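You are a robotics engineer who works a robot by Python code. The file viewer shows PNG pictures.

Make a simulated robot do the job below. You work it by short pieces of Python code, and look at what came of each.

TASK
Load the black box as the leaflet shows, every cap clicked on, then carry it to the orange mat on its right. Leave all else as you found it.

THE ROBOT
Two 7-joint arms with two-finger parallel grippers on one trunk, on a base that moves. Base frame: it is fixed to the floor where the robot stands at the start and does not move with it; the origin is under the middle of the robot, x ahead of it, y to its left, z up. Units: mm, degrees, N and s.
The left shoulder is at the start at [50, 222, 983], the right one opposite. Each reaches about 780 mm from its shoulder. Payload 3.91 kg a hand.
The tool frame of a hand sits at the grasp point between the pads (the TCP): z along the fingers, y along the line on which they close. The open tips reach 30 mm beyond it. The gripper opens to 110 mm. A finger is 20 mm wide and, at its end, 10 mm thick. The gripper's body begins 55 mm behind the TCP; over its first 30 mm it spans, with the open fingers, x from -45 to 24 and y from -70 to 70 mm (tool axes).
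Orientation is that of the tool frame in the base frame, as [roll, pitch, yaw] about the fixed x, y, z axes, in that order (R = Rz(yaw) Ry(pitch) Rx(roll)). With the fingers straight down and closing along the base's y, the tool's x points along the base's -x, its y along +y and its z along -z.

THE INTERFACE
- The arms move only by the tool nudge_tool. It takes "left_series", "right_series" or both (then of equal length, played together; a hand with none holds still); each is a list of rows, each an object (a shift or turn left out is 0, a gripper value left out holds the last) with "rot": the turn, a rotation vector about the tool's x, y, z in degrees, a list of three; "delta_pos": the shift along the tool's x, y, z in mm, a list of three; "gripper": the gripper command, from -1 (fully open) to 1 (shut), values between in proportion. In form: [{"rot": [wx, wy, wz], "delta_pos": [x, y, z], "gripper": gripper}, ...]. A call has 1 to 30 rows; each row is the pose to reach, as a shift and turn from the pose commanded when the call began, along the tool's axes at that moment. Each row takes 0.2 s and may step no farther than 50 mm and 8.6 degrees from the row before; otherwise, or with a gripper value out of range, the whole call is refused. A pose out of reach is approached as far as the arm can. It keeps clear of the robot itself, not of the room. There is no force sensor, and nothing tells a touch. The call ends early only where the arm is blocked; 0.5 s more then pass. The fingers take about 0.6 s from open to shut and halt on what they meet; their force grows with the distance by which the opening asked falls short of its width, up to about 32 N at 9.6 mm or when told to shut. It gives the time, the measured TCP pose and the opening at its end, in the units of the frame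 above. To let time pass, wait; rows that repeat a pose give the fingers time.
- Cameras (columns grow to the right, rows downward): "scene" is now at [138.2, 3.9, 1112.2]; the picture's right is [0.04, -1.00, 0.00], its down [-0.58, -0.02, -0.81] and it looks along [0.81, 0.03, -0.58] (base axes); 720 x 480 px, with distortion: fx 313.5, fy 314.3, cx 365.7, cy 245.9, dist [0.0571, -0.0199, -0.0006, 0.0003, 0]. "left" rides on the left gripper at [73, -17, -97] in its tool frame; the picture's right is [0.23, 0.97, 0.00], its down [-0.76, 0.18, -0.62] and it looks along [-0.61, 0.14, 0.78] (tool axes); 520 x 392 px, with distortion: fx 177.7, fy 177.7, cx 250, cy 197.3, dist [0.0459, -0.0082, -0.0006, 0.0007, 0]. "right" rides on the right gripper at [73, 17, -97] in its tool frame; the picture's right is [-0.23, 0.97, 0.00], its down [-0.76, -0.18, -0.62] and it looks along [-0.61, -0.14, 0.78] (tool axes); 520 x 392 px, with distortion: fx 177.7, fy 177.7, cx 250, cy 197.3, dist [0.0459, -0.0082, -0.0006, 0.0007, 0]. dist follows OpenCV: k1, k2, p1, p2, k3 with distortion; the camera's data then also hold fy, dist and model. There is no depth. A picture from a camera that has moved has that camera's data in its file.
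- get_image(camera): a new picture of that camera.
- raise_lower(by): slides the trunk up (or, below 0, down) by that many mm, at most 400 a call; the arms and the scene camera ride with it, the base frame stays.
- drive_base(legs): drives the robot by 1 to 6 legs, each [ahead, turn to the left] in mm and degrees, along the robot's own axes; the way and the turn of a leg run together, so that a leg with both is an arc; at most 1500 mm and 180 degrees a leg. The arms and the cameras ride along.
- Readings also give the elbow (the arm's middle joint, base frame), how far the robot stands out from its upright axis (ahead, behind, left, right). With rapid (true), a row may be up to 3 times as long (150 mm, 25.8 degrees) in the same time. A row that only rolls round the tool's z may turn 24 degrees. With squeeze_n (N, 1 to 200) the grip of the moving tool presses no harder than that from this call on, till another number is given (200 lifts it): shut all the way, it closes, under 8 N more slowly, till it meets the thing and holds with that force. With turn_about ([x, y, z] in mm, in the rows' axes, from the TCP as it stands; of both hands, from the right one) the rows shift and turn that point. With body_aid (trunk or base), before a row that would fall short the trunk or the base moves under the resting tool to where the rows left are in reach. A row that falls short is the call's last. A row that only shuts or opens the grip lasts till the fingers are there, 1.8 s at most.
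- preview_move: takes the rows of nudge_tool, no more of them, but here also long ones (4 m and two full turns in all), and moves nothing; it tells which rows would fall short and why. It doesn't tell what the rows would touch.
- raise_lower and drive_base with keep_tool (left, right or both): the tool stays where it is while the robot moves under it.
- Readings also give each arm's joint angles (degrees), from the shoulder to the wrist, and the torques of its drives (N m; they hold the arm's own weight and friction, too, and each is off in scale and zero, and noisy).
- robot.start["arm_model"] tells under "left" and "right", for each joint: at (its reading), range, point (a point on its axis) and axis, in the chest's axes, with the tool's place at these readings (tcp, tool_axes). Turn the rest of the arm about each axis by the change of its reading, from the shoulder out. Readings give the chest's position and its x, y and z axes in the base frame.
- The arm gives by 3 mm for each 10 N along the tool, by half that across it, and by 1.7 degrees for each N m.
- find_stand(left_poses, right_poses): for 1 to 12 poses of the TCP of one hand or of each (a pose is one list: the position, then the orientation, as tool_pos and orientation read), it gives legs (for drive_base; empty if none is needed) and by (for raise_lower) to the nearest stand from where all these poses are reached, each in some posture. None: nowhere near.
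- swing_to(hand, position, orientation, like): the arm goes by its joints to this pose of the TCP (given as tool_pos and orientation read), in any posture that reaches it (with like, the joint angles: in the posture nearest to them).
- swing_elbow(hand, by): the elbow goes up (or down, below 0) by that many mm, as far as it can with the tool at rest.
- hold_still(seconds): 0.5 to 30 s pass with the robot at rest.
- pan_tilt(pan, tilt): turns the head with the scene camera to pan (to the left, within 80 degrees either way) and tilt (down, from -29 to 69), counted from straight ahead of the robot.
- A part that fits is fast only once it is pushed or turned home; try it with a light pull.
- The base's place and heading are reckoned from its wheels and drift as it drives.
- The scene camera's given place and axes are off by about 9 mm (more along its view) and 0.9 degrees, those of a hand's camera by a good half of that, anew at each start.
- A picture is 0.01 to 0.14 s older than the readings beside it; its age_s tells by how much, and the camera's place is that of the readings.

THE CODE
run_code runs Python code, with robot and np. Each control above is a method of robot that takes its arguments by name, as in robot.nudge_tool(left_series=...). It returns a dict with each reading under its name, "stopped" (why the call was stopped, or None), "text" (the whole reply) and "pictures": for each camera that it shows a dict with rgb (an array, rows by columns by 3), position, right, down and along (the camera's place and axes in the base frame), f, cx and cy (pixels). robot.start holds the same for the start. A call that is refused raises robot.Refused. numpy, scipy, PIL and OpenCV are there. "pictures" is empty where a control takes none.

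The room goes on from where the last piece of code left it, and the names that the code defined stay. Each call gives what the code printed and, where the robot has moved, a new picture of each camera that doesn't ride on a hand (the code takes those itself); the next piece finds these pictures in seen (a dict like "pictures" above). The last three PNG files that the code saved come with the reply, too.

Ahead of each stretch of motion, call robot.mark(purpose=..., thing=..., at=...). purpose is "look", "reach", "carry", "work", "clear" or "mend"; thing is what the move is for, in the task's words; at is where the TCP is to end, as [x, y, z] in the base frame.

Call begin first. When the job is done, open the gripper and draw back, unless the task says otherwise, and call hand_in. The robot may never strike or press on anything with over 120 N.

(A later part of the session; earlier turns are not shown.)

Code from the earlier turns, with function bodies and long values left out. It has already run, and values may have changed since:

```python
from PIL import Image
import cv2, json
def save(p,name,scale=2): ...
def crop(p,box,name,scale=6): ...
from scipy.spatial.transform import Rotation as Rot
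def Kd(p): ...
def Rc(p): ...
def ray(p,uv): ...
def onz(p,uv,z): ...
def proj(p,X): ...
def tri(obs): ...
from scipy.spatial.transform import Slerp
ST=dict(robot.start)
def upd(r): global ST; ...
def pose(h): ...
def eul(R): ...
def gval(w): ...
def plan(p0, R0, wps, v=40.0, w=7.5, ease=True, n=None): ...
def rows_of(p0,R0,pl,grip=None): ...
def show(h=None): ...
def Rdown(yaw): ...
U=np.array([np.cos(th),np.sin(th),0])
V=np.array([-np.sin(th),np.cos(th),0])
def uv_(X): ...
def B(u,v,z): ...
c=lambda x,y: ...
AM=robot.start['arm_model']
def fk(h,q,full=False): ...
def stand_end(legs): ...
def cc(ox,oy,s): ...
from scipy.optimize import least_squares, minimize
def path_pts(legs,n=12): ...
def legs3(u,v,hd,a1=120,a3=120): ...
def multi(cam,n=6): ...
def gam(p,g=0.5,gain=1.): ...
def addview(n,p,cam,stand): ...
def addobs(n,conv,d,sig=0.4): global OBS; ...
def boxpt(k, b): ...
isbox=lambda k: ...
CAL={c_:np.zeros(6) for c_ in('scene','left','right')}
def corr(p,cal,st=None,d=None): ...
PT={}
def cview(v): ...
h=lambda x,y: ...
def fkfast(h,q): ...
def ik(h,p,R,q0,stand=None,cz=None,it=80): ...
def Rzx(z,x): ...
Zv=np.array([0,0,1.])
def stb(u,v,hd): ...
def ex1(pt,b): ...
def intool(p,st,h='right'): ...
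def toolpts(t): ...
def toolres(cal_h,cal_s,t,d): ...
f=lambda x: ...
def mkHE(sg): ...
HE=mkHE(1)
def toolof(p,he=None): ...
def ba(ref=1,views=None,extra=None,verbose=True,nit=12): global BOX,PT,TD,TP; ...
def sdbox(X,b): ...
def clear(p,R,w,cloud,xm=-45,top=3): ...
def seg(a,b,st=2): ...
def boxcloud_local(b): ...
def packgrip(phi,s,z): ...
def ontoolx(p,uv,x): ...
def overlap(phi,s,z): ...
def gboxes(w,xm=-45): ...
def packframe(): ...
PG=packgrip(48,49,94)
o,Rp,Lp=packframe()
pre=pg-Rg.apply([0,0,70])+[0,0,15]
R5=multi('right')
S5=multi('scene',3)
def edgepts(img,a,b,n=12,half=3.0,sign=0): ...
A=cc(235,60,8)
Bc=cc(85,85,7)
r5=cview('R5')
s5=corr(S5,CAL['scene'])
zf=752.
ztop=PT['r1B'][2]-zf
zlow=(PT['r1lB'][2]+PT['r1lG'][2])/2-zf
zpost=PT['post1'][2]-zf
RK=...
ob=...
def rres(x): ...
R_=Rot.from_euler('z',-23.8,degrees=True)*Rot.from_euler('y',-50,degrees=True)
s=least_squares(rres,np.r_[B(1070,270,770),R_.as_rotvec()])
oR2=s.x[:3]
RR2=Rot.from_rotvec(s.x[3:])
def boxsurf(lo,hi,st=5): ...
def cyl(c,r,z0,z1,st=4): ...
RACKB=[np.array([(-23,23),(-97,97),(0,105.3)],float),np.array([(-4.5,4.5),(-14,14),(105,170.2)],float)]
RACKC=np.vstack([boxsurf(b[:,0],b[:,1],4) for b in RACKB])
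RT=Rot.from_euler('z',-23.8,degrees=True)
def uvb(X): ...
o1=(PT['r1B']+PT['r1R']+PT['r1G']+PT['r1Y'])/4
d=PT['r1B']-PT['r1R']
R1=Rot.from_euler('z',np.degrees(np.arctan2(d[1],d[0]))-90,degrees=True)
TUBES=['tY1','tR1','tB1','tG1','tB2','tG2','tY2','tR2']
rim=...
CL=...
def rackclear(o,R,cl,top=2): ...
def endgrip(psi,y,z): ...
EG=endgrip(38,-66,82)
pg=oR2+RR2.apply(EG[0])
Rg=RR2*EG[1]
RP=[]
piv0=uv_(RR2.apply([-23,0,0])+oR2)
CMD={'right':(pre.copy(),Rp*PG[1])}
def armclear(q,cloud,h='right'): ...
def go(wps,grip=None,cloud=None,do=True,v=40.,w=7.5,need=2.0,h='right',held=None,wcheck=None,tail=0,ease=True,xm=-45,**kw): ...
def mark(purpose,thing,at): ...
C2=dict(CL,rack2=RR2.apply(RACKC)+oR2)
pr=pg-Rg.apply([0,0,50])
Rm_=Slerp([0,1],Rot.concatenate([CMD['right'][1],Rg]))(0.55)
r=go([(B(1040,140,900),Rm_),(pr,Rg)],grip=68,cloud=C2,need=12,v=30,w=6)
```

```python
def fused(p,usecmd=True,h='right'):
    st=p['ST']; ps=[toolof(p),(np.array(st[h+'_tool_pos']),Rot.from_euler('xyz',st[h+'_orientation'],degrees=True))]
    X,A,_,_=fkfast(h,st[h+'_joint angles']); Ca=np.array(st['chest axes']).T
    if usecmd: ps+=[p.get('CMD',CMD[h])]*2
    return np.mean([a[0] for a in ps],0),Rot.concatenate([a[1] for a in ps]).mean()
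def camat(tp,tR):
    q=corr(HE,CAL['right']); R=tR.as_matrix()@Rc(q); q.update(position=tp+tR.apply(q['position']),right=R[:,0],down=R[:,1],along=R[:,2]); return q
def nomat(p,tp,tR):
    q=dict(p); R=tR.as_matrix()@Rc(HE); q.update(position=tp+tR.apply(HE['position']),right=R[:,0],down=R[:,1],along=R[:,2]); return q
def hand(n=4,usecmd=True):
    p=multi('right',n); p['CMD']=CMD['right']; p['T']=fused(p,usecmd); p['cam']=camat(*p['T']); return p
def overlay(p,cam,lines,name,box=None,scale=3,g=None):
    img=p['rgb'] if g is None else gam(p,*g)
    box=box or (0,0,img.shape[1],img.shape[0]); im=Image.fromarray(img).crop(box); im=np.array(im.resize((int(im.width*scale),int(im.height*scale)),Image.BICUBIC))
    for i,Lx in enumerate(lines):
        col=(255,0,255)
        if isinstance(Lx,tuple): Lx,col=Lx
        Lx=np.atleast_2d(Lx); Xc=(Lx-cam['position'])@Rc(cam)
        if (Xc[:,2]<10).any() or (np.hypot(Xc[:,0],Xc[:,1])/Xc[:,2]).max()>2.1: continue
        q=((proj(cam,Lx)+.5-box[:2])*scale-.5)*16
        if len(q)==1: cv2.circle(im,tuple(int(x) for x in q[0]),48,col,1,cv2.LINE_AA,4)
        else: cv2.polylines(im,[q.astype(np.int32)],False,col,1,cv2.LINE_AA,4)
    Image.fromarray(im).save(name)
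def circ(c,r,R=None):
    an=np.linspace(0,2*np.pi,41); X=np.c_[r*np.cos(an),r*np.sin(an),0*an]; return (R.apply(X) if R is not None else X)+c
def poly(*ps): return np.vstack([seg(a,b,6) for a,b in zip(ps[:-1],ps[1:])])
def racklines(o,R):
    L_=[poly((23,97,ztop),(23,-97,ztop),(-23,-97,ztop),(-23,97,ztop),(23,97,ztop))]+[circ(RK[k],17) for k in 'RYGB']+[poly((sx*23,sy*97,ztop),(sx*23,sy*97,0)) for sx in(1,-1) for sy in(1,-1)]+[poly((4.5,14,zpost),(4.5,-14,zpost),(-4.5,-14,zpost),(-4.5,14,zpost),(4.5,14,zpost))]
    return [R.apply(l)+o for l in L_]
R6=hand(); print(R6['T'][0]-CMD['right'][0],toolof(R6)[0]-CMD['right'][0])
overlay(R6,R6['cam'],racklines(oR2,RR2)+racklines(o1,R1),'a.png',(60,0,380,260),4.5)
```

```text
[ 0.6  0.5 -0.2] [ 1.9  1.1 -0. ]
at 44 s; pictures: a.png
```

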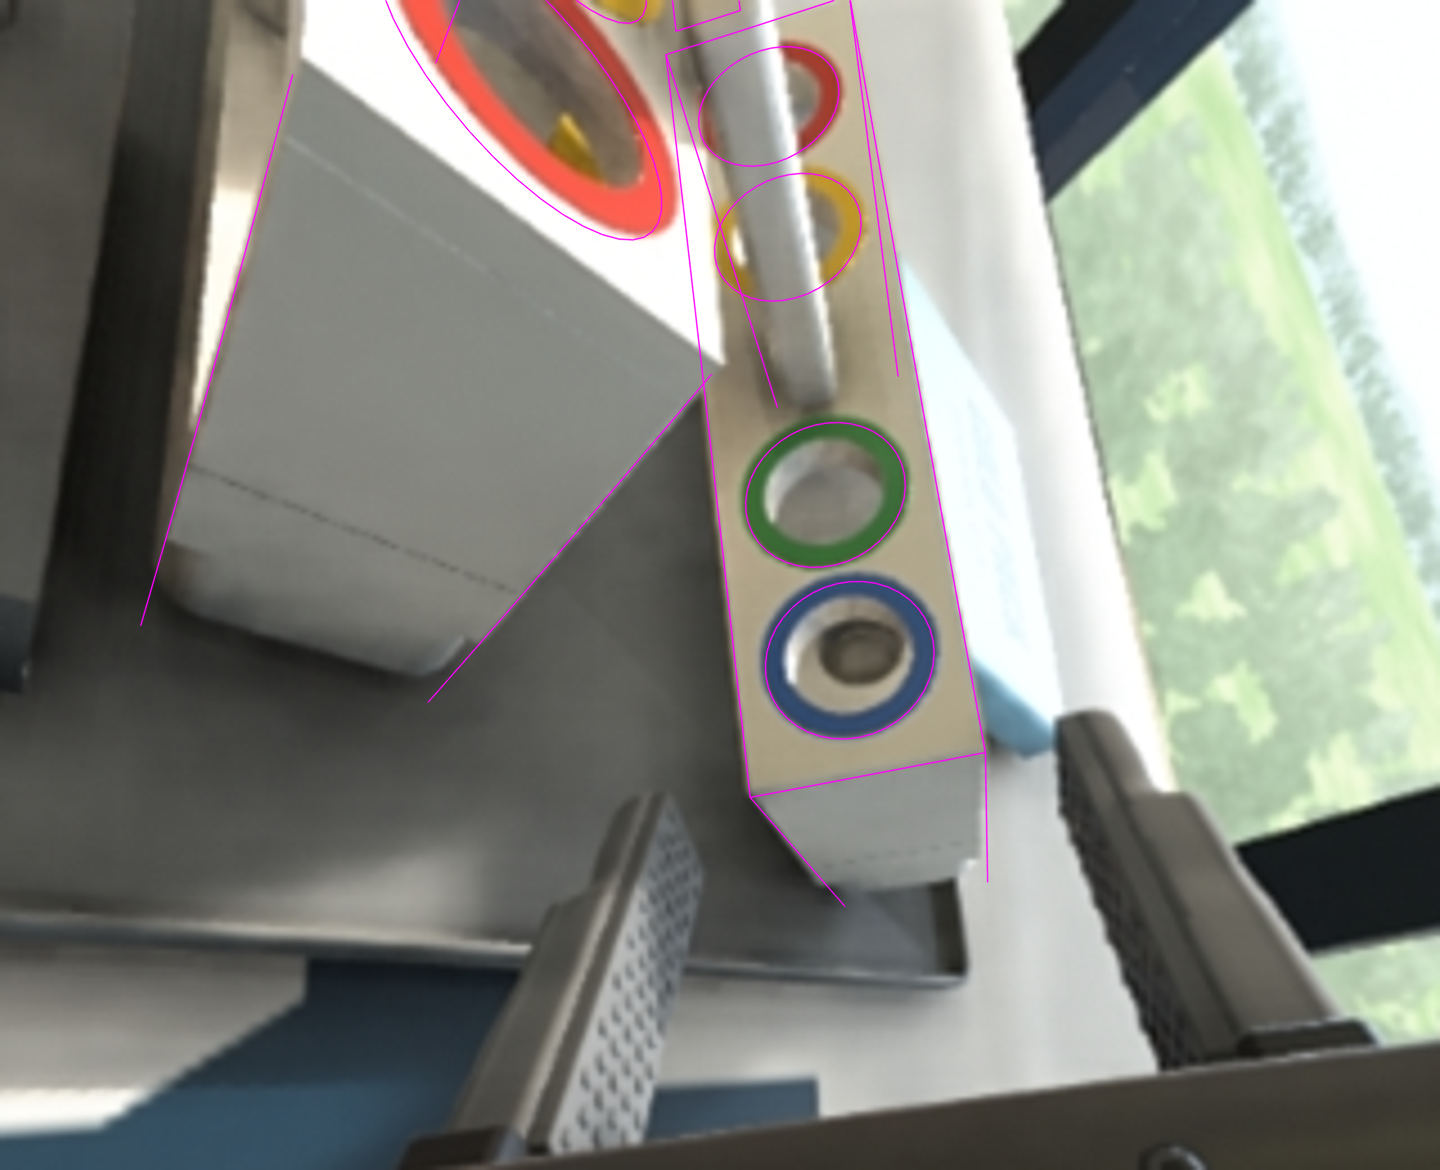

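```python
mark('mend','far rack',pg)
r=go([(pg,Rg)],grip=68,v=25)
def grip(w,n=1,h='right',**kw):
    r=upd(robot.nudge_tool(**{h+'_series':[{'gripper':gval(w)}]*n},**kw)); print('width',ST[h+'_width']); return r
grip(0)
if 40<ST['right_width']<48:
    wp=[(o+R.apply(EG[0]),R*EG[1]) for o,R in RP[1:-1]]
    mark('mend','far rack',wp[-1][0])
    r=go(wp,v=14,w=6)
R7=hand(); oR,RR=RP[-2]
overlay(R7,R7['cam'],racklines(oR,RR)+racklines(o1,R1),'a.png',None,2.5)
```

```text
err [1.1 0.1 0. ] 0.1 w 68.0 q [ 42.6  -4.8 100.   95.9  27.5 -54.4  36.8] cz 1161.3
width 46.8
err [-0.1 -1.2 -0.5] 0.1 w 46.8 q [ 58.1  12.1 105.5  96.2  -7.1 -96.1  80.6] cz 1160.0
at 49 s; pictures: scene, a.png
```

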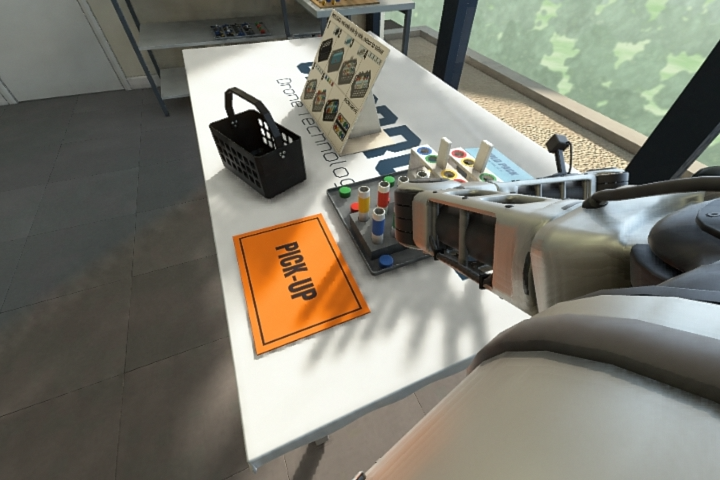

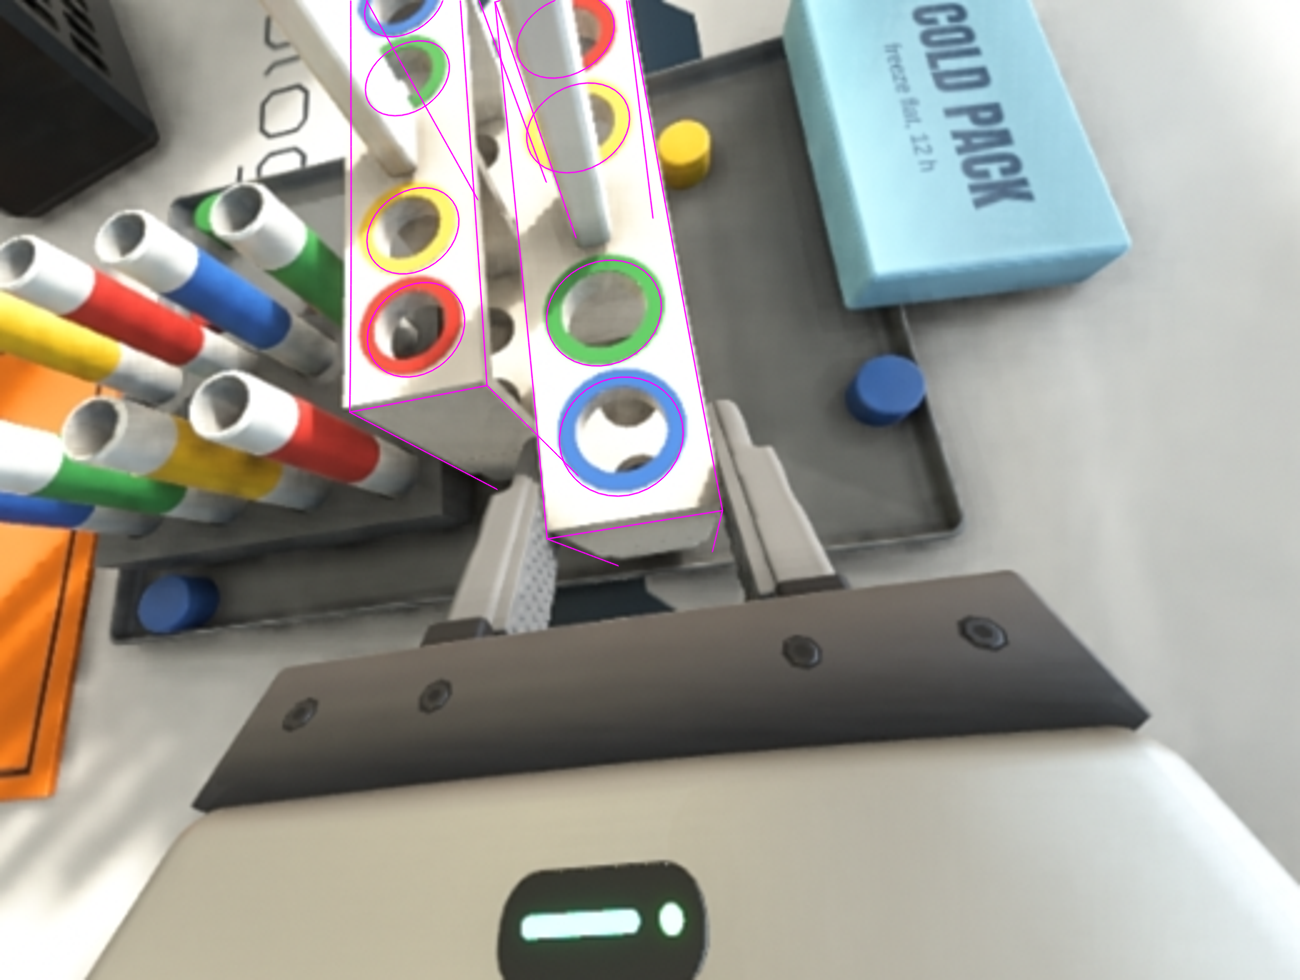

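```python
c7=R7['cam']; s25=cc(0,0,2.5)
cB2=onz(c7,s25(890,378),765.7); cY2=onz(c7,s25(685,144),765.7); print('blue',uv_(cB2),'yellow',uv_(cY2))
print('rim',uv_(onz(c7,s25(935,420),761)),uv_(onz(c7,s25(962,527),761)))
oR,RR=RP[-1]; oR=oR-[0,0,0.8]
mark('mend','far rack',oR+RR.apply(EG[0]))
r=go([(oR+RR.apply(EG[0]),RR*EG[1])],v=4)
grip(58)
CL['rack2']=RR.apply(RACKC)+oR; CL['capY']=np.vstack([cyl(B(975,405,0),14.5,752,766),cyl(cY2,14.5,752,766)])
CL['capB2']=cyl(cB2,14.5,752,766); CL['floor']=uvb(np.array([[u,v,752.] for u in range(1030,1112,4) for v in range(160,300,4)]))
def Rlean(xdir,lean):
    # camera side towards xdir (horizontal); the fingers point down and towards xdir by lean
    xdir=np.array(xdir,float); s_,c_=np.sin(np.radians(lean)),np.cos(np.radians(lean)); return Rzx(xdir*s_-Zv*c_,xdir*c_+Zv*s_)
for lean in(15,18,21):
    Rg=Rlean(U,lean); pg=cB2*[1,1,0]-2*U+[0,0,757.5]-Rg.apply([0,0,30])
    print(lean,clear(pg,Rg,44,CL,top=5))
    for cz in(1160,1060,1000,960): print('  ',cz,ik('right',pg,Rg,[80,20,100,30,-10,-75,0],None,cz)[:3])
```

```text
blue [1097.7  235.   765.7] yellow [1020.3  393.6  765.7]
rim [1114.   213.4  761. ] [1113.3  163.9  761. ]
err [ 0.4 -0.1  1.7] 0.2 w 46.8 q [ 57.7  12.1 106.1  95.6  -6.4 -95.5  80.1] cz 1160.1
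width 58.0
15 [(1.0, 'fin-', 'pack'), (2.9, 'tip+', 'floor'), (2.9, 'tip-', 'floor'), (5.0, 'tip-', 'pack'), (6.7, 'tip+', 'table')]
   1160 (array([  58.3,   49.4,   36.6,    2. ,  -23.9,  -63.2, -123.6]), np.float64(11.300324298945233), np.float64(0.049379822441245835))
   1060 (array([  55.4,   42.3,   45.3,   34.1,  -29.5,  -87.1, -133.5]), np.float64(1.466431395766776e-13), np.float64(27.94483472505091))
   1000 (array([  62.9,   41.2,   47.5,   39.1,  -38.2,  -93.5, -138.4]), np.float64(2.4613849471458083e-13), np.float64(21.497824785194))
   960 (array([  70.5,   40.4,   50. ,   39.6,  -47.3,  -95.6, -141.6]), np.float64(1.3990503861290035e-13), np.float64(19.413735265984286))
18 [(1.0, 'fin-', 'pack'), (2.4, 'tip+', 'floor'), (2.4, 'tip-', 'floor'), (5.0, 'tip-', 'pack'), (6.3, 'tip+', 'table')]
   1160 (array([  58.6,   48.1,   44.6,    2.4,  -35.9,  -61.5, -120.9]), np.float64(4.276863306397414), np.float64(0.35481589857312734))
   1060 (array([  52.6,   40.1,   45. ,   38.9,  -30. ,  -87.2, -133.1]), np.float64(1.3600912873231285e-13), np.float64(27.83597672654308))
   1000 (array([ 110.4,   51.1,   -1.6,    2. , -124.4, -115. ,  128.7]), np.float64(534.0492562830007), np.float64(0.0))
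   960 (array([  96.2,   48.6,   -0.7,   21.4, -115.1, -112.9,  125.4]), np.float64(481.3039621805586), np.float64(2.1232659835505814))
21 [(-0.5, 'wrist', 'rack2'), (1.0, 'fin-', 'pack'), (2.0, 'tip+', 'floor'), (2.0, 'tip-', 'floor'), (2.2, 'body', 'rack2')]
   1160 (array([  52.3,   42.2,   48.5,   15.7,  -37.1,  -65.5, -122.8]), np.float64(8.160499775522708e-13), np.float64(13.671592193100373))
   1060 (array([  50.3,   38.1,   44.7,   42.8,  -31. ,  -86.8, -132.6]), np.float64(1.926550983804444e-13), np.float64(28.162792999255714))
   1000 (array([ 105.6,   47.3,    0.2,    3.4, -115.8, -115. ,  140.7]), np.float64(486.9879112966284), np.float64(0.0))
   960 (array([ 104.4,   44.8,   19.3,    3.4,  -88.6, -115. ,  172. ]), np.float64(272.9617794751251), np.float64(0.0))
at 50 s; pictures: scene
```

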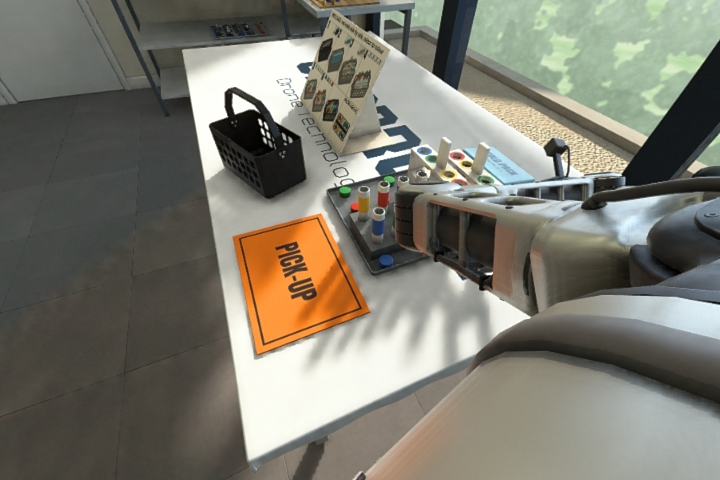

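```python
def dirv(a): return np.cos(np.radians(a))*U+np.sin(np.radians(a))*V
def ikbest(p,R,st,cz,branch=-1,n=10,seed=0):
    rg=np.array(AM['right']['range']); rs=np.random.RandomState(seed); out=[]
    for j7 in(-120,0,120):
        for q3,q5 in((40,-30),(95,0),(20,70)):
            q,e,m,el=ik('right',p,R,[40,30,q3,70,q5 if branch<0 else q5-180*np.sign(q5+1),70*branch,j7],st,cz,it=45)
            if e<0.5 and q[5]*branch>0: out.append((round(m),np.round(q).astype(int).tolist(),np.round(uv_(el)).astype(int).tolist()))
    return sorted(out,reverse=True)[:1]
x_,y_,h_=ST['robot x, y, heading']; stA=(x_,y_,h_); stA2=stb(484,-294,118); stB=stb(610,-320,95)
Rcap=lambda lv,lu: Rot.from_rotvec(U*np.radians(lv))*Rot.from_rotvec(-V*np.radians(lu))*Rlean(-U,0)
print(uv_(Rcap(8,3).apply([0,0,1]))*100)
def tipat(X,R): return np.array(X)-R.apply([0,0,30]),R
for nm,st in(('A',stA),('A2',stA2)):
  for cz in(1060,1000):
    print(nm,cz)
    print(' cap',ikbest(*tipat(B(1097,233,758),Rcap(7,3)),st,cz))
    print(' drag0',ikbest(*tipat(B(1135,342,783),Rlean(dirv(60),46)),st,cz))
    print(' drag1',ikbest(*tipat(B(1170,30,776),Rlean(dirv(60),46)),st,cz))
    print(' drag2',ikbest(*tipat(B(820,-70,776),Rlean(dirv(60),46)),st,cz))
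    for u_,a in((850,132),(900,110),(900,90)):
        print(' edge',u_,a,ikbest(*tipat(B(u_,-95,759),Rzx(dirv(a),dirv(a-90))),st,cz))
```

```text
[  5.2  13.9 -98.9]
A 1060
 cap [(25, [75, 45, 91, 27, -72, -78, 33], [858, 32, 1007])]
 drag0 [(37, [75, 36, 103, 39, -51, -42, 131], [819, 51, 996])]
 drag1 [(32, [78, 44, 115, 93, -34, -83, 75], [853, 35, 1011])]
 drag2 []
 edge 850 132 [(12, [-52, 3, 59, 94, 137, -91, 160], [788, -423, 871])]
 edge 900 110 [(10, [-50, -7, 66, 96, 138, -79, 162], [739, -431, 862])]
 edge 900 90 [(3, [-52, -20, 62, 107, 143, -60, 155], [672, -447, 877])]
A 1000
 cap [(31, [84, 43, 88, 33, -79, -83, 30], [847, 43, 981])]
 drag0 [(41, [84, 34, 99, 45, -57, -47, 131], [808, 62, 973])]
 drag1 [(32, [93, 45, 103, 98, -44, -83, 75], [855, 39, 1007])]
 drag2 []
 edge 850 132 [(4, [-57, 1, 64, 105, 142, -88, 168], [787, -442, 833])]
 edge 900 110 [(4, [-56, -8, 69, 107, 142, -75, 168], [738, -452, 828])]
 edge 900 90 [(3, [-2, -20, 121, 119, 105, -101, -167], [621, -257, 714])]
A2 1060
 cap [(34, [69, 56, 101, 42, -72, -81, 18], [819, 98, 1003])]
 drag0 [(45, [56, 47, 99, 51, -27, -57, 127], [787, 100, 952])]
 drag1 [(35, [95, 74, 112, 86, -47, -79, 63], [884, 48, 1058])]
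 drag2 []
 edge 850 132 [(11, [-55, -6, 72, 82, 139, -104, 156], [758, -363, 882])]
 edge 900 110 [(9, [-48, -14, 84, 83, 138, -94, 162], [712, -362, 862])]
 edge 900 90 []
A2 1000
 cap [(31, [84, 56, 93, 46, -81, -84, 16], [814, 107, 984])]
 drag0 [(46, [83, 49, 101, 56, -49, -55, 117], [781, 124, 974])]
 drag1 [(27, [93, 70, 102, 90, -46, -88, 72], [869, 64, 1000])]
 drag2 []
 edge 850 132 [(7, [-59, -9, 77, 93, 144, -102, 165], [749, -381, 842])]
 edge 900 110 [(4, [-55, -17, 84, 94, 144, -89, 168], [708, -385, 830])]
 edge 900 90 [(3, [-12, -18, 133, 107, 114, -102, -169], [621, -249, 723])]
at 50 s; pictures: none, as the robot has not moved
```

```python
for cz in(1160,1060):
  for u_ in(880,950,1020):
    for a in(70,90,110,132):
        P_=tipat(B(u_,-95,759),Rzx(dirv(a),dirv(a-90)))
        print(cz,u_,a,ikbest(*P_,stA,cz,-1),ikbest(*P_,stA,cz,1))
for a in(90,70,50,30,10):
    print(a,[ikbest(*tipat(B(950,-40,772),Rlean(dirv(a),l)),stA,1060) for l in(10,30)])
```

```text
1160 880 70 [] [(6, [-54, -17, 35, 95, 2, 48, -73], [681, -447, 976])]
1160 880 90 [(4, [-39, -19, 63, 87, 137, -69, 144], [666, -403, 932])] [(14, [134, 122, 127, 87, 83, 101, -110], [959, -257, 1030])]
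1160 880 110 [(17, [-39, -6, 64, 76, 131, -86, 148], [734, -389, 923])] [(17, [-39, -6, 64, 76, -49, 86, -31], [734, -389, 923])]
1160 880 132 [(15, [-40, 13, 54, 62, 132, -100, 145], [821, -360, 934])] [(17, [-42, 14, 51, 62, -44, 98, -37], [828, -363, 940])]
1160 950 70 [(2, [-2, -21, 114, 88, 104, -80, 160], [615, -253, 875])] [(11, [130, 125, 136, 88, 98, 102, -108], [958, -271, 1034])]
1160 950 90 [(13, [-33, -10, 75, 76, 131, -76, 151], [709, -371, 908])] [(14, [-33, -9, 75, 76, -49, 76, -29], [709, -371, 908])]
1160 950 110 [(22, [-35, 6, 70, 60, 130, -93, 150], [789, -356, 917])] [(23, [-37, 7, 68, 60, -48, 92, -31], [793, -360, 920])]
1160 950 132 [(4, [-35, 27, 55, 35, 132, -111, 139], [878, -301, 942])] [(7, [-38, 30, 43, 35, -36, 108, -44], [889, -305, 954])]
1160 1020 70 [(12, [-12, -10, 103, 78, 111, -73, 160], [679, -286, 871])] [(13, [-10, -10, 107, 78, -73, 76, -19], [679, -274, 868])]
1160 1020 90 [(19, [-30, 3, 82, 60, 128, -82, 153], [770, -341, 902])] [(27, [-31, 4, 80, 60, -50, 81, -27], [773, -345, 905])]
1160 1020 110 [(11, [-31, 24, 76, 32, 125, -104, 145], [863, -302, 931])] [(14, [-34, 25, 66, 32, -44, 101, -37], [869, -309, 939])]
1160 1020 132 [] []
1060 880 70 [] [(1, [121, 114, 135, 119, 95, 114, -127], [980, -241, 980])]
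1060 880 90 [(0, [-54, -23, 58, 110, 144, -58, 152], [661, -453, 887])] [(2, [123, 104, 125, 110, 86, 113, -118], [987, -200, 1001])]
1060 880 110 [(12, [-51, -10, 64, 100, 138, -77, 160], [725, -438, 867])] [(10, [-41, -13, 75, 100, -51, 85, -12], [699, -410, 836])]
1060 880 132 [(12, [-51, 7, 61, 87, 139, -94, 160], [808, -411, 869])] [(17, [-46, 5, 66, 87, -47, 98, -16], [793, -400, 850])]
1060 950 70 [] [(2, [7, -21, 126, 112, -84, 87, 0], [600, -214, 777])]
1060 950 90 [(10, [-48, -13, 69, 100, 141, -63, 161], [704, -431, 857])] [(7, [-18, -16, 102, 100, -69, 87, -1], [662, -322, 784])]
1060 950 110 [(9, [-48, 1, 71, 86, 139, -83, 163], [776, -412, 854])] [(22, [-39, -1, 80, 86, -51, 90, -10], [758, -387, 827])]
1060 950 132 [(13, [-49, 19, 64, 69, 141, -102, 159], [858, -375, 871])] [(13, [-48, 18, 66, 69, -41, 102, -20], [855, -373, 867])]
1060 1020 70 [(8, [-44, -15, 72, 102, 143, -44, 160], [694, -418, 844])] [(10, [-6, -13, 114, 102, -80, 77, 2], [659, -264, 768])]
1060 1020 90 [(7, [-44, -2, 76, 86, 139, -68, 165], [759, -407, 843])] [(20, [-25, -3, 99, 86, -65, 85, -3], [734, -334, 790])]
1060 1020 110 [(8, [-44, 13, 76, 68, 138, -91, 164], [832, -376, 852])] [(21, [-40, 12, 81, 68, -48, 94, -13], [825, -364, 838])]
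1060 1020 132 [(1, [-44, 34, 65, 41, 140, -114, 154], [913, -314, 884])] [(4, [-48, 36, 57, 41, -31, 111, -30], [921, -318, 898])]
90 [[(17, [95, 19, 107, 127, -75, -79, 48], [728, 84, 1076])], [(13, [112, 38, 110, 131, -68, -80, 22], [827, 43, 1139])]]
70 [[(15, [93, 16, 107, 129, -71, -78, 68], [711, 85, 1068])], [(6, [104, 30, 115, 138, -52, -82, 40], [783, 68, 1110])]]
50 [[(13, [93, 12, 107, 131, -70, -75, 89], [695, 86, 1067])], [(2, [92, 15, 118, 142, -39, -81, 68], [708, 86, 1062])]]
30 [[(13, [97, 11, 109, 131, -72, -66, 110], [687, 84, 1089])], [(0, [95, 6, 120, 144, -35, -65, 91], [657, 83, 1075])]]
10 [[(14, [110, 14, 113, 130, -78, -50, 130], [704, 72, 1149])], [(3, [110, 7, 126, 141, -32, -38, 99], [665, 70, 1151])]]
at 50 s; pictures: none, as the robot has not moved
```

```python
def trunk(by,**kw):
    z0=ST['chest position'][2]; r=upd(robot.raise_lower(by=by,**kw))
    if not kw.get('keep_tool'):
        CMD['right']=(CMD['right'][0]+[0,0,by],CMD['right'][1])
    print('trunk',ST['chest position'][2]-z0,'err',pose('right')[0]-CMD['right'][0]); return r
cB2,e=tri([(cview('R5'),A(322,1228) if callable(A) else cc(235,60,8)(322,1228)),(c7,s25(890,378))]); print(uv_(cB2),e)
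cB2=B(1098.5,233,765.7)
Rg=Rcap(7,3); pg,_=tipat(cB2*[1,1,0]-1.5*U+[0,0,757.5],Rg)
del CL['capB2']
print(clear(pg,Rg,40,CL,top=5))
p0,R0=CMD['right']; pb=p0-R0.apply([0,0,50]); hov=pg-Rg.apply([0,0,45])+[0,0,100]
mark('reach','far blue cap',pg)
r=go([(pb,R0,25),(hov,Rg)],grip=lambda s:58 if s<1.05 else 40,cloud=CL,need=4,v=35,w=7)
if r:
    trunk(-100); R8=hand(); overlay(R8,R8['cam'],[circ(cB2,14.5)],'a.png',(150,80,400,270),5)
```

```text
[1098.2  232.   768. ] [2.496191109642444, 2.4961911096424827]
[(1.6, 'tip-', 'floor'), (3.4, 'cam', 'rack2'), (5.3, 'tip-', 'table'), (6.3, 'tip+', 'rim'), (6.6, 'tip-', 'rim')]
clear (6.0, 'tip+', 'rack2', 0.49) arm 137 jm 8
err [ 0.2 -0.3 -0.3] 0.4 w 40.0 q [ 58.3  47.9  47.2  36.4 -18.5 -96.3  40.5] cz 1160.0
trunk -96.59999999999991 err [-0.3 -1.6  1.5]
at 55 s; pictures: scene, a.png
```

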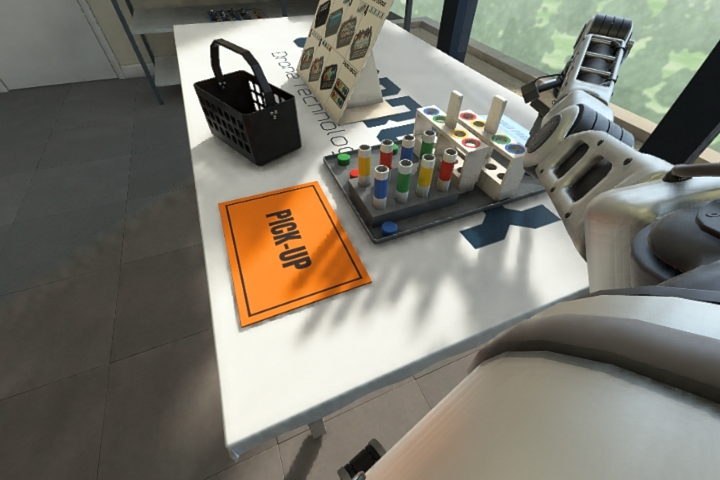

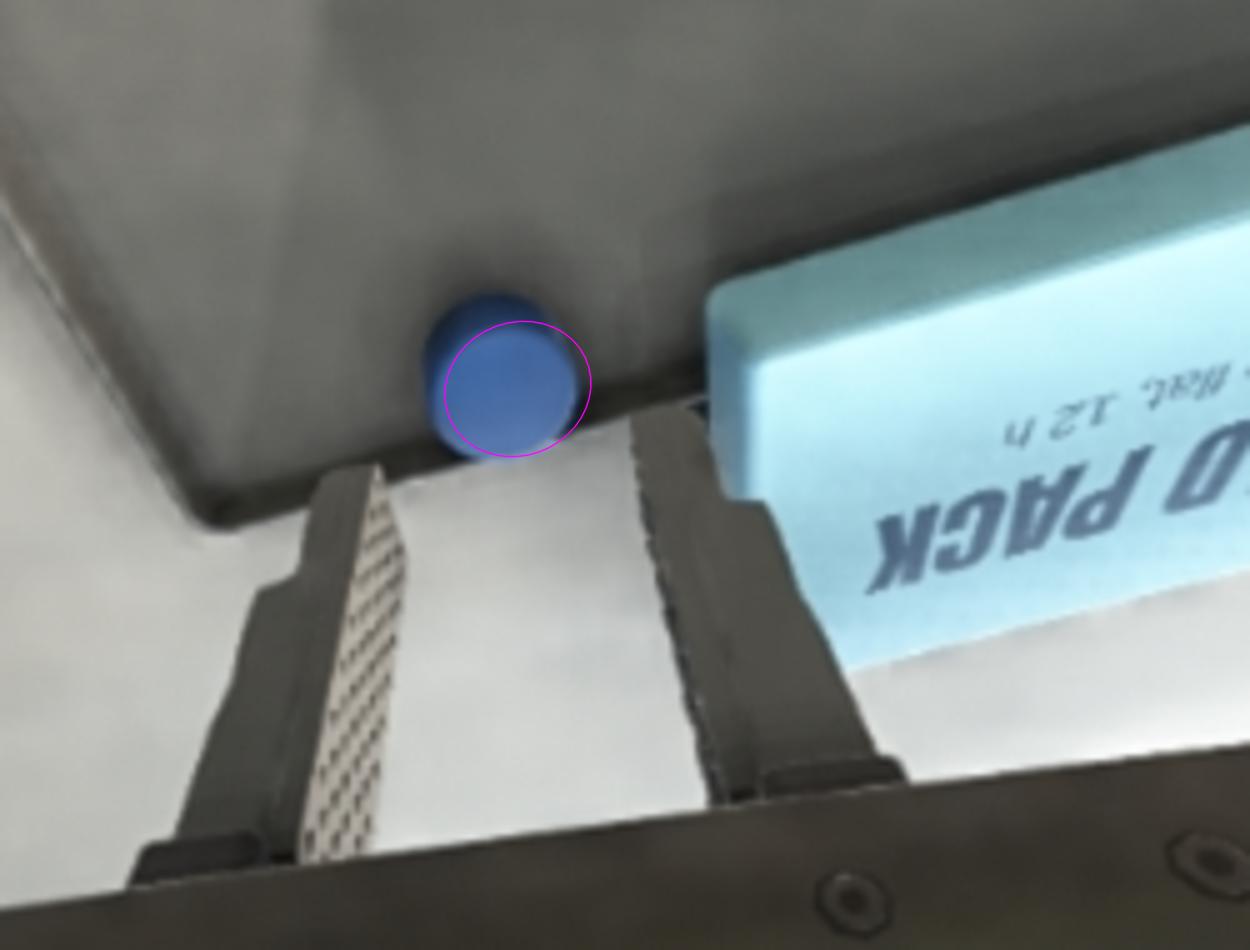

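```python
k8=cc(150,80,5)
X,e=tri([(cview('R5'),cc(235,60,8)(322,1226)),(R8['cam'],k8(507,394)),(c7,s25(890,378))]); print(uv_(X),e)
X=onz(R8['cam'],k8(507,394),766.5); print(uv_(X),'rim top outer',uv_(onz(R8['cam'],k8(420,478),761)),'pack corner',uv_(onz(R8['cam'],k8(760,365),783)),uv_(onz(R8['cam'],k8(708,300),764)))
print('r',[np.linalg.norm(onz(R8['cam'],k8(*q),766.5)-X) for q in((433,400),(581,388),(503,462),(515,329))])
pg,_=tipat(X*[1,1,0]-2*U+[0,0,758],Rg)
mark('reach','far blue cap',pg)
r=go([(pg,Rg)],grip=40,v=16)
grip(0,squeeze_n=15)
R9=hand(); overlay(R9,R9['cam'],[],'a.png',(150,80,400,270),5)
```

```text
[1097.9  231.7  767.5] [2.22100270936534, 1.2405878801551056, 2.65328479688299]
[1097.7  230.7  766.5] rim top outer [1114.7  208.7  761. ] pack corner [1096.   275.1  783. ] [1090.8  271.9  764. ]
r [np.float64(14.490542802861357), np.float64(14.70818682984823), np.float64(15.385302499346949), np.float64(13.208970590038353)]
err [ 0.6 -1.4  0.5] 0.3 w 40.0 q [ 55.8  48.6  49.1  28.6 -17.4 -87.9  41.9] cz 1063.4
width 29.3
at 58 s; pictures: scene, a.png
```

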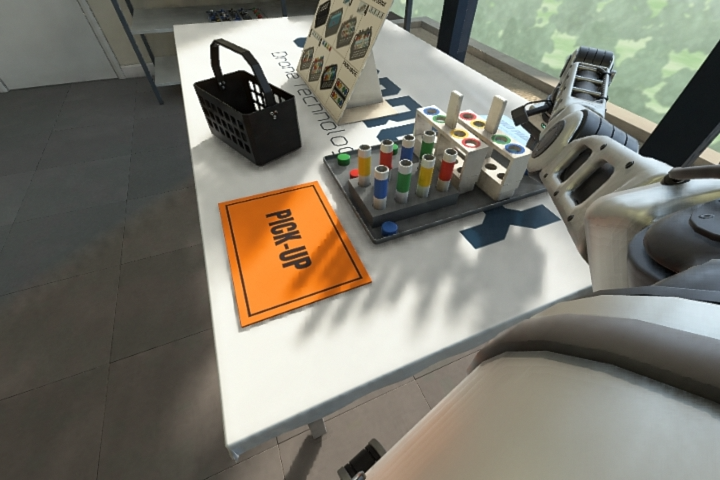

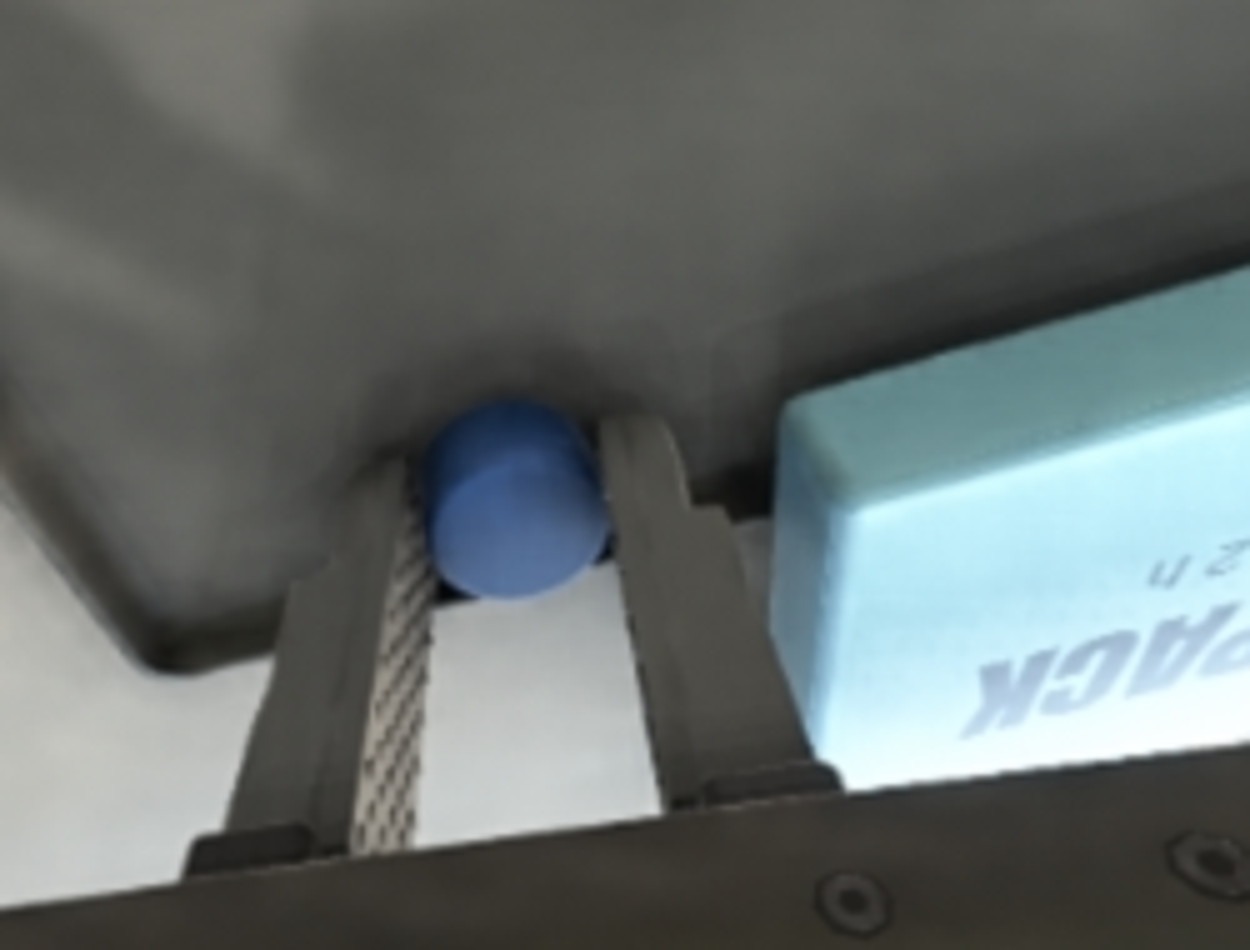

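```python
p0,R0=CMD['right']; del CL['floor']
Rd=Rlean(dirv(135),0); pd,_=tipat(B(745,85,754.5),Rd)
Rmid=Slerp([0,1],Rot.concatenate([R0,Rd]))
mark('carry','far blue cap',pd)
r=go([(p0+[0,0,45]-8*U-6*V,R0,25),(B(1010,85,850),Rmid(0.4)),(pd+[0,0,35]+30*U,Rd),(pd+[0,0,8],Rd,25),(pd,Rd,8)],cloud=CL,need=2,wcheck=30,v=45)
if r:
    grip(44); R10=hand(); overlay(R10,R10['cam'],[circ(B(745,85,764),15)],'a.png',None,2.5)
```

```text
clear (-1.1, 'cam', 'rack2', 0.54) arm 61 jm 0
NOT RUN
at 58 s; pictures: none, as the robot has not moved
```

```python
def trace(wps,h='right',v=45,w=7.5):
    q=ST[h+'_joint angles']
    for p,R,s in plan(*CMD[h],wps,v,w):
        q,e,m,el=ik(h,p,R,q,it=16); print(round(s,2),np.round(q),round(e,1),round(m),np.round(uv_(el)))
for a in(180,160,135):
    Rd=Rlean(dirv(a),0); print(a,ikbest(*tipat(B(745,85,754.5),Rd),stA,1063),ikbest(*tipat(B(780,85,754.5),Rd),stA,1063))
Rd=Rlean(dirv(150),0); pd,_=tipat(B(775,90,754.5),Rd); Rmid=Slerp([0,1],Rot.concatenate([R0,Rd]))
wp=[(p0+[0,0,30]-3*V,R0,20),(B(1075,120,835),Rmid(0.15)),(B(990,75,840),Rmid(0.4)),(pd+[0,0,35]+30*U,Rd),(pd+[0,0,8],Rd,25),(pd,Rd,8)]
trace(wp); go(wp,cloud=CL,need=2,wcheck=30,v=45,do=False)
```

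```text
180 [(21, [7, 76, -19, 123, 72, -89, 143], [962, -105, 987])] [(23, [-15, 78, 3, 121, 74, -86, 136], [973, -128, 999])]
160 [(13, [1, 66, -7, 123, 67, -98, 159], [950, -116, 942])] [(18, [-13, 70, 6, 121, 70, -94, 154], [965, -136, 963])]
135 [(5, [115, -18, 136, 123, -92, -47, 57], [543, 21, 1171])] [(7, [109, -16, 128, 121, -90, -53, 52], [554, 37, 1148])]
0.33 [ 56.  48.  50.  31. -18. -90.  41.] 0.0 25 [872.   8. 969.]
0.98 [ 57.  48.  50.  35. -20. -94.  40.] 0.0 21 [869.  11. 971.]
1.4 [  48.   41.   58.   56.  -21. -104.   36.] 0.0 11 [849.   5. 929.]
1.81 [  46.   36.   66.   70.  -28. -111.   28.] 0.0 4 [828.   6. 910.]
2.25 [  53.   27.   73.   83.  -44. -112.   19.] 0.0 3 [785.  29. 914.]
2.71 [  65.   18.   81.   95.  -62. -105.   10.] 0.0 10 [729.  61. 950.]
3.09 [ 75.   9.  87. 105. -73. -97.   8.] 0.0 18 [681.  77. 991.]
3.33 [ 81.   1.  92. 110. -79. -90.  13.] 0.0 24 [ 636.   77. 1018.]
3.56 [ 85.  -7.  95. 115. -82. -86.  20.] 0.0 16 [ 594.   67. 1037.]
3.8 [ 89. -15.  99. 118. -84. -82.  29.] 0.0 8 [ 556.   52. 1054.]
4.1 [ 94. -22. 105. 120. -86. -76.  37.] 0.0 1 [ 527.   34. 1076.]
4.7 [ 99. -23. 114. 121. -86. -68.  39.] 0.0 0 [ 523.   29. 1097.]
5.51 [104. -21. 122. 121. -88. -61.  39.] 0.0 2 [ 530.   30. 1120.]
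6.0 [107. -19. 126. 121. -89. -56.  39.] 0.0 4 [ 541.   34. 1134.]
clear (2.6, 'cam', 'rack2', 1.11) arm 61 jm 0
rows 14 every row is in reach
at 58 s; pictures: scene
```

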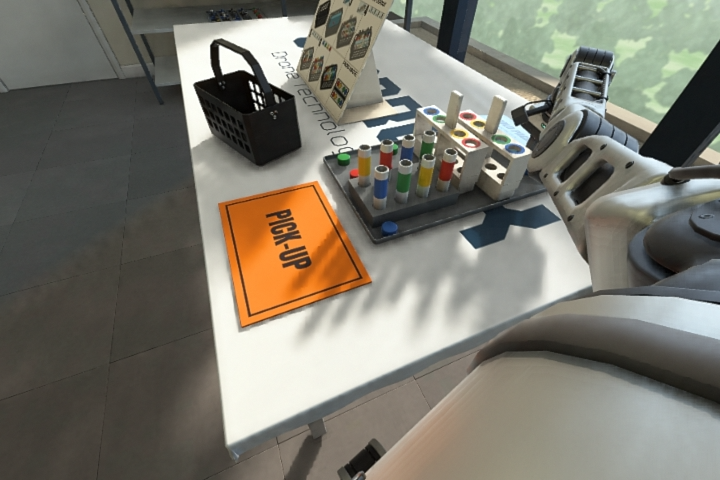

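```python
pd,_=tipat(B(810,95,754.5),Rd)
wp=[(p0+[0,0,30]-3*V,R0,20),(B(1075,120,835),Rmid(0.15)),(B(990,75,835),Rmid(0.45)),(pd+[0,0,30]+25*U,Rd),(pd+[0,0,7],Rd,22),(pd,Rd,7)]
mark('carry','far blue cap',pd)
r=go(wp,cloud=CL,need=2,wcheck=30,v=45)
if r:
    mark('clear','far blue cap',pd); grip(46); R10=hand(); overlay(R10,R10['cam'],[circ(B(810,95,764),15)],'a.png',None,2.5); show('right')
```

```text
clear (2.5, 'cam', 'rack2', 1.11) arm 61 jm 0
err [0.3 1.2 2.4] 0.3 w 29.1 q [ 67.4 -21.5  85.5 116.8 -69.2 -96.   42.4] cz 1062.4
width 46.0
right [ 779.9 -238.9  786.8] [180.   -0.4 126.3] w 46.0 q [ 67.4 -21.5  85.5 116.9 -69.2 -96.   42.3] elb [ 496.9 -202.8  956.5]
at 61 s; pictures: scene, a.png
```

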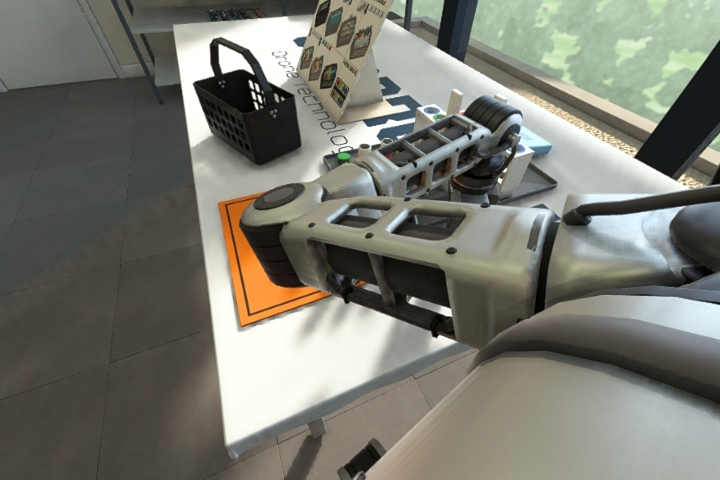

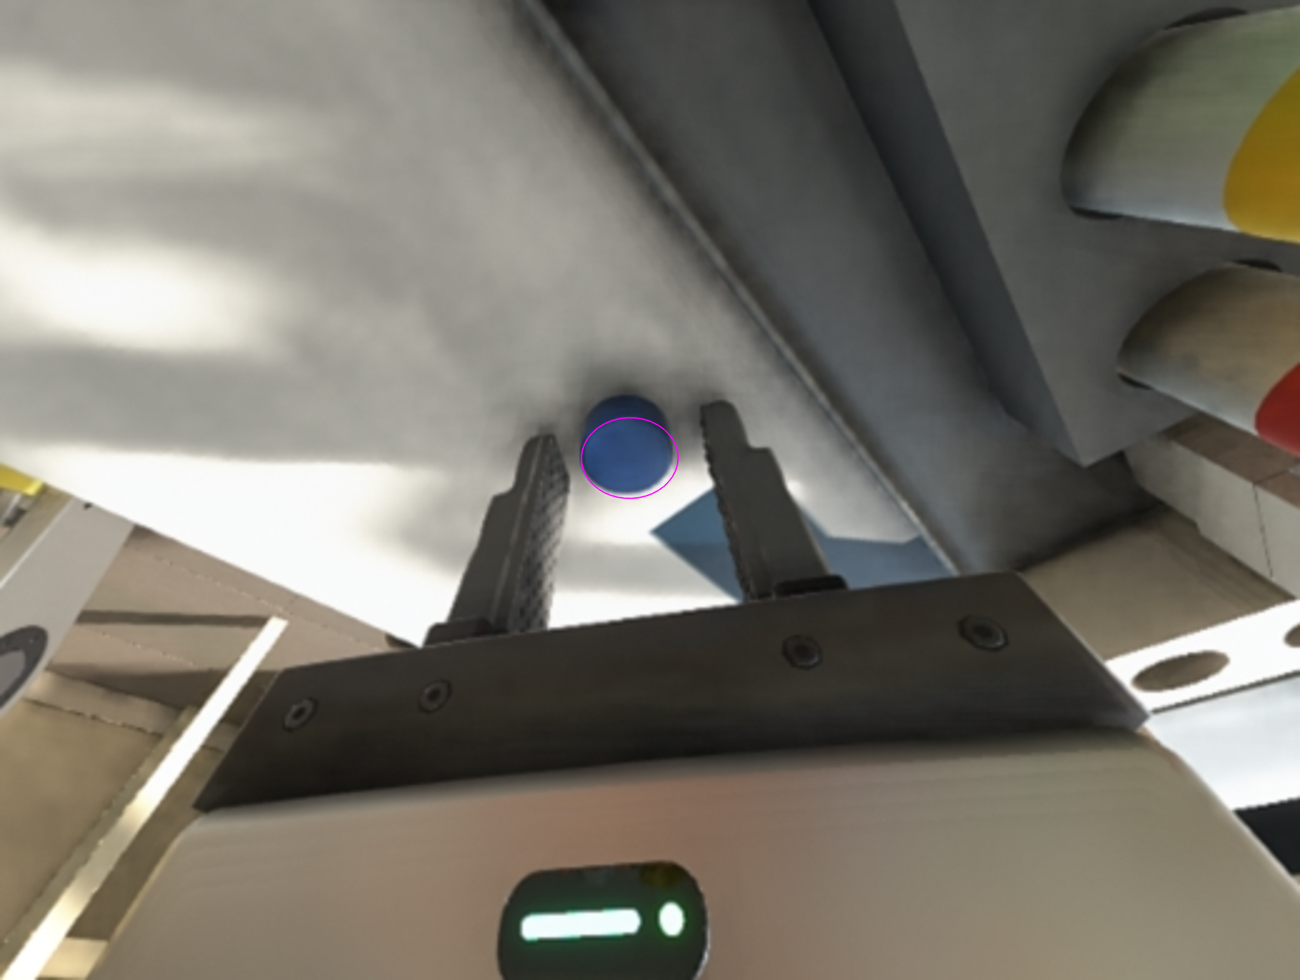

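```python
CL['capB2']=cyl(B(809,96,0),15,749,765)
CL['pack']=uvb(np.array([[u,v,z] for u in range(1088,1202,4) for v in range(272,453,4) for z in(783.5-(u-1096)*0.135,765-(u-1096)*0.135)]))
def fing_low(X,R): # pose with the fingertips' lower corner at X
    return np.array(X)-R.apply([-9.5,0,30]),R
Rdr=Rlean(dirv(58),47); p0,R0=CMD['right']
ph,_=fing_low(B(1138,332,792),Rdr); Rmid=Slerp([0,1],Rot.concatenate([R0,Rdr]))
wp=[(p0+[0,0,30],R0,25),(B(930,50,850),Rmid(0.3)),(B(1090,110,860),Rmid(0.7)),(B(1130,260,845),Rdr),(ph,Rdr,25)]
trace(wp)
mark('mend','cold pack',ph)
r=go(wp,grip=lambda s:46 if s<1 else 30,cloud=CL,need=4,v=45)
if r:
    R11=hand(); overlay(R11,R11['cam'],[],'a.png',(130,20,430,270),4.5); show('right'); print(ST['right_joint torques'])
```

```text
0.4 [ 73. -22.  89. 118. -73. -93.  41.] 0.0 1 [531.  22. 978.]
1.06 [ 79. -21.  91. 119. -78. -91.  39.] 0.0 2 [ 534.   34. 1008.]
1.3 [ 85. -14.  96. 121. -78. -87.  36.] 0.0 9 [ 561.   53. 1036.]
1.53 [ 90.  -8.  99. 122. -78. -85.  34.] 0.0 15 [ 592.   68. 1062.]
1.77 [ 95.  -1. 100. 123. -77. -83.  33.] 0.0 21 [ 628.   78. 1084.]
2.0 [ 99.   6. 101. 122. -77. -82.  32.] 0.0 22 [ 664.   81. 1105.]
2.18 [102.  12. 101. 118. -76. -80.  36.] 0.0 26 [ 694.   81. 1117.]
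2.36 [104.  17. 102. 113. -74. -78.  41.] 0.0 31 [ 720.   78. 1124.]
2.54 [105.  22. 103. 108. -72. -76.  47.] 0.0 36 [ 744.   74. 1129.]
2.72 [106.  26. 103. 103. -70. -74.  52.] 0.0 41 [ 766.   69. 1130.]
2.89 [107.  30. 104.  98. -67. -72.  58.] 0.0 43 [ 786.   64. 1129.]
3.1 [106.  32. 105.  93. -64. -68.  66.] 0.0 42 [ 796.   61. 1124.]
3.33 [104.  31. 108.  87. -61. -63.  75.] 0.0 39 [ 793.   64. 1115.]
3.57 [101.  31. 110.  81. -57. -57.  85.] 0.0 37 [ 791.   67. 1101.]
3.81 [ 97.  31. 111.  73. -55. -51.  96.] 0.0 36 [ 790.   69. 1083.]
4.07 [ 92.  32. 111.  64. -54. -45. 107.] 0.0 36 [ 793.   69. 1063.]
4.44 [ 87.  33. 110.  57. -54. -43. 115.] 0.0 37 [ 798.   67. 1043.]
4.81 [ 82.  35. 109.  48. -56. -41. 123.] 0.0 38 [ 808.   61. 1025.]
5.0 [ 80.  36. 107.  42. -56. -40. 128.] 0.0 40 [ 815.   56. 1015.]
clear (10.9, 'tip-', 'pack', 5.0) arm 28 jm 1
err [ 1.2 -0.2  1.3] 0.4 w 29.9 q [ 80.1  36.8 107.7  40.9 -58.3 -39.4 129.4] cz 1062.8
right [1163.6 -164.4  820.7] [180.  -46.6  34.1] w 29.9 q [ 80.1  36.8 107.7  40.9 -58.3 -39.4 129.4] elb [ 771.7 -282.8 1020. ]
[9.36, 1.34, -3.91, -0.19, 0.32, 0.27, -0.12]
at 66 s; pictures: scene, a.png
```

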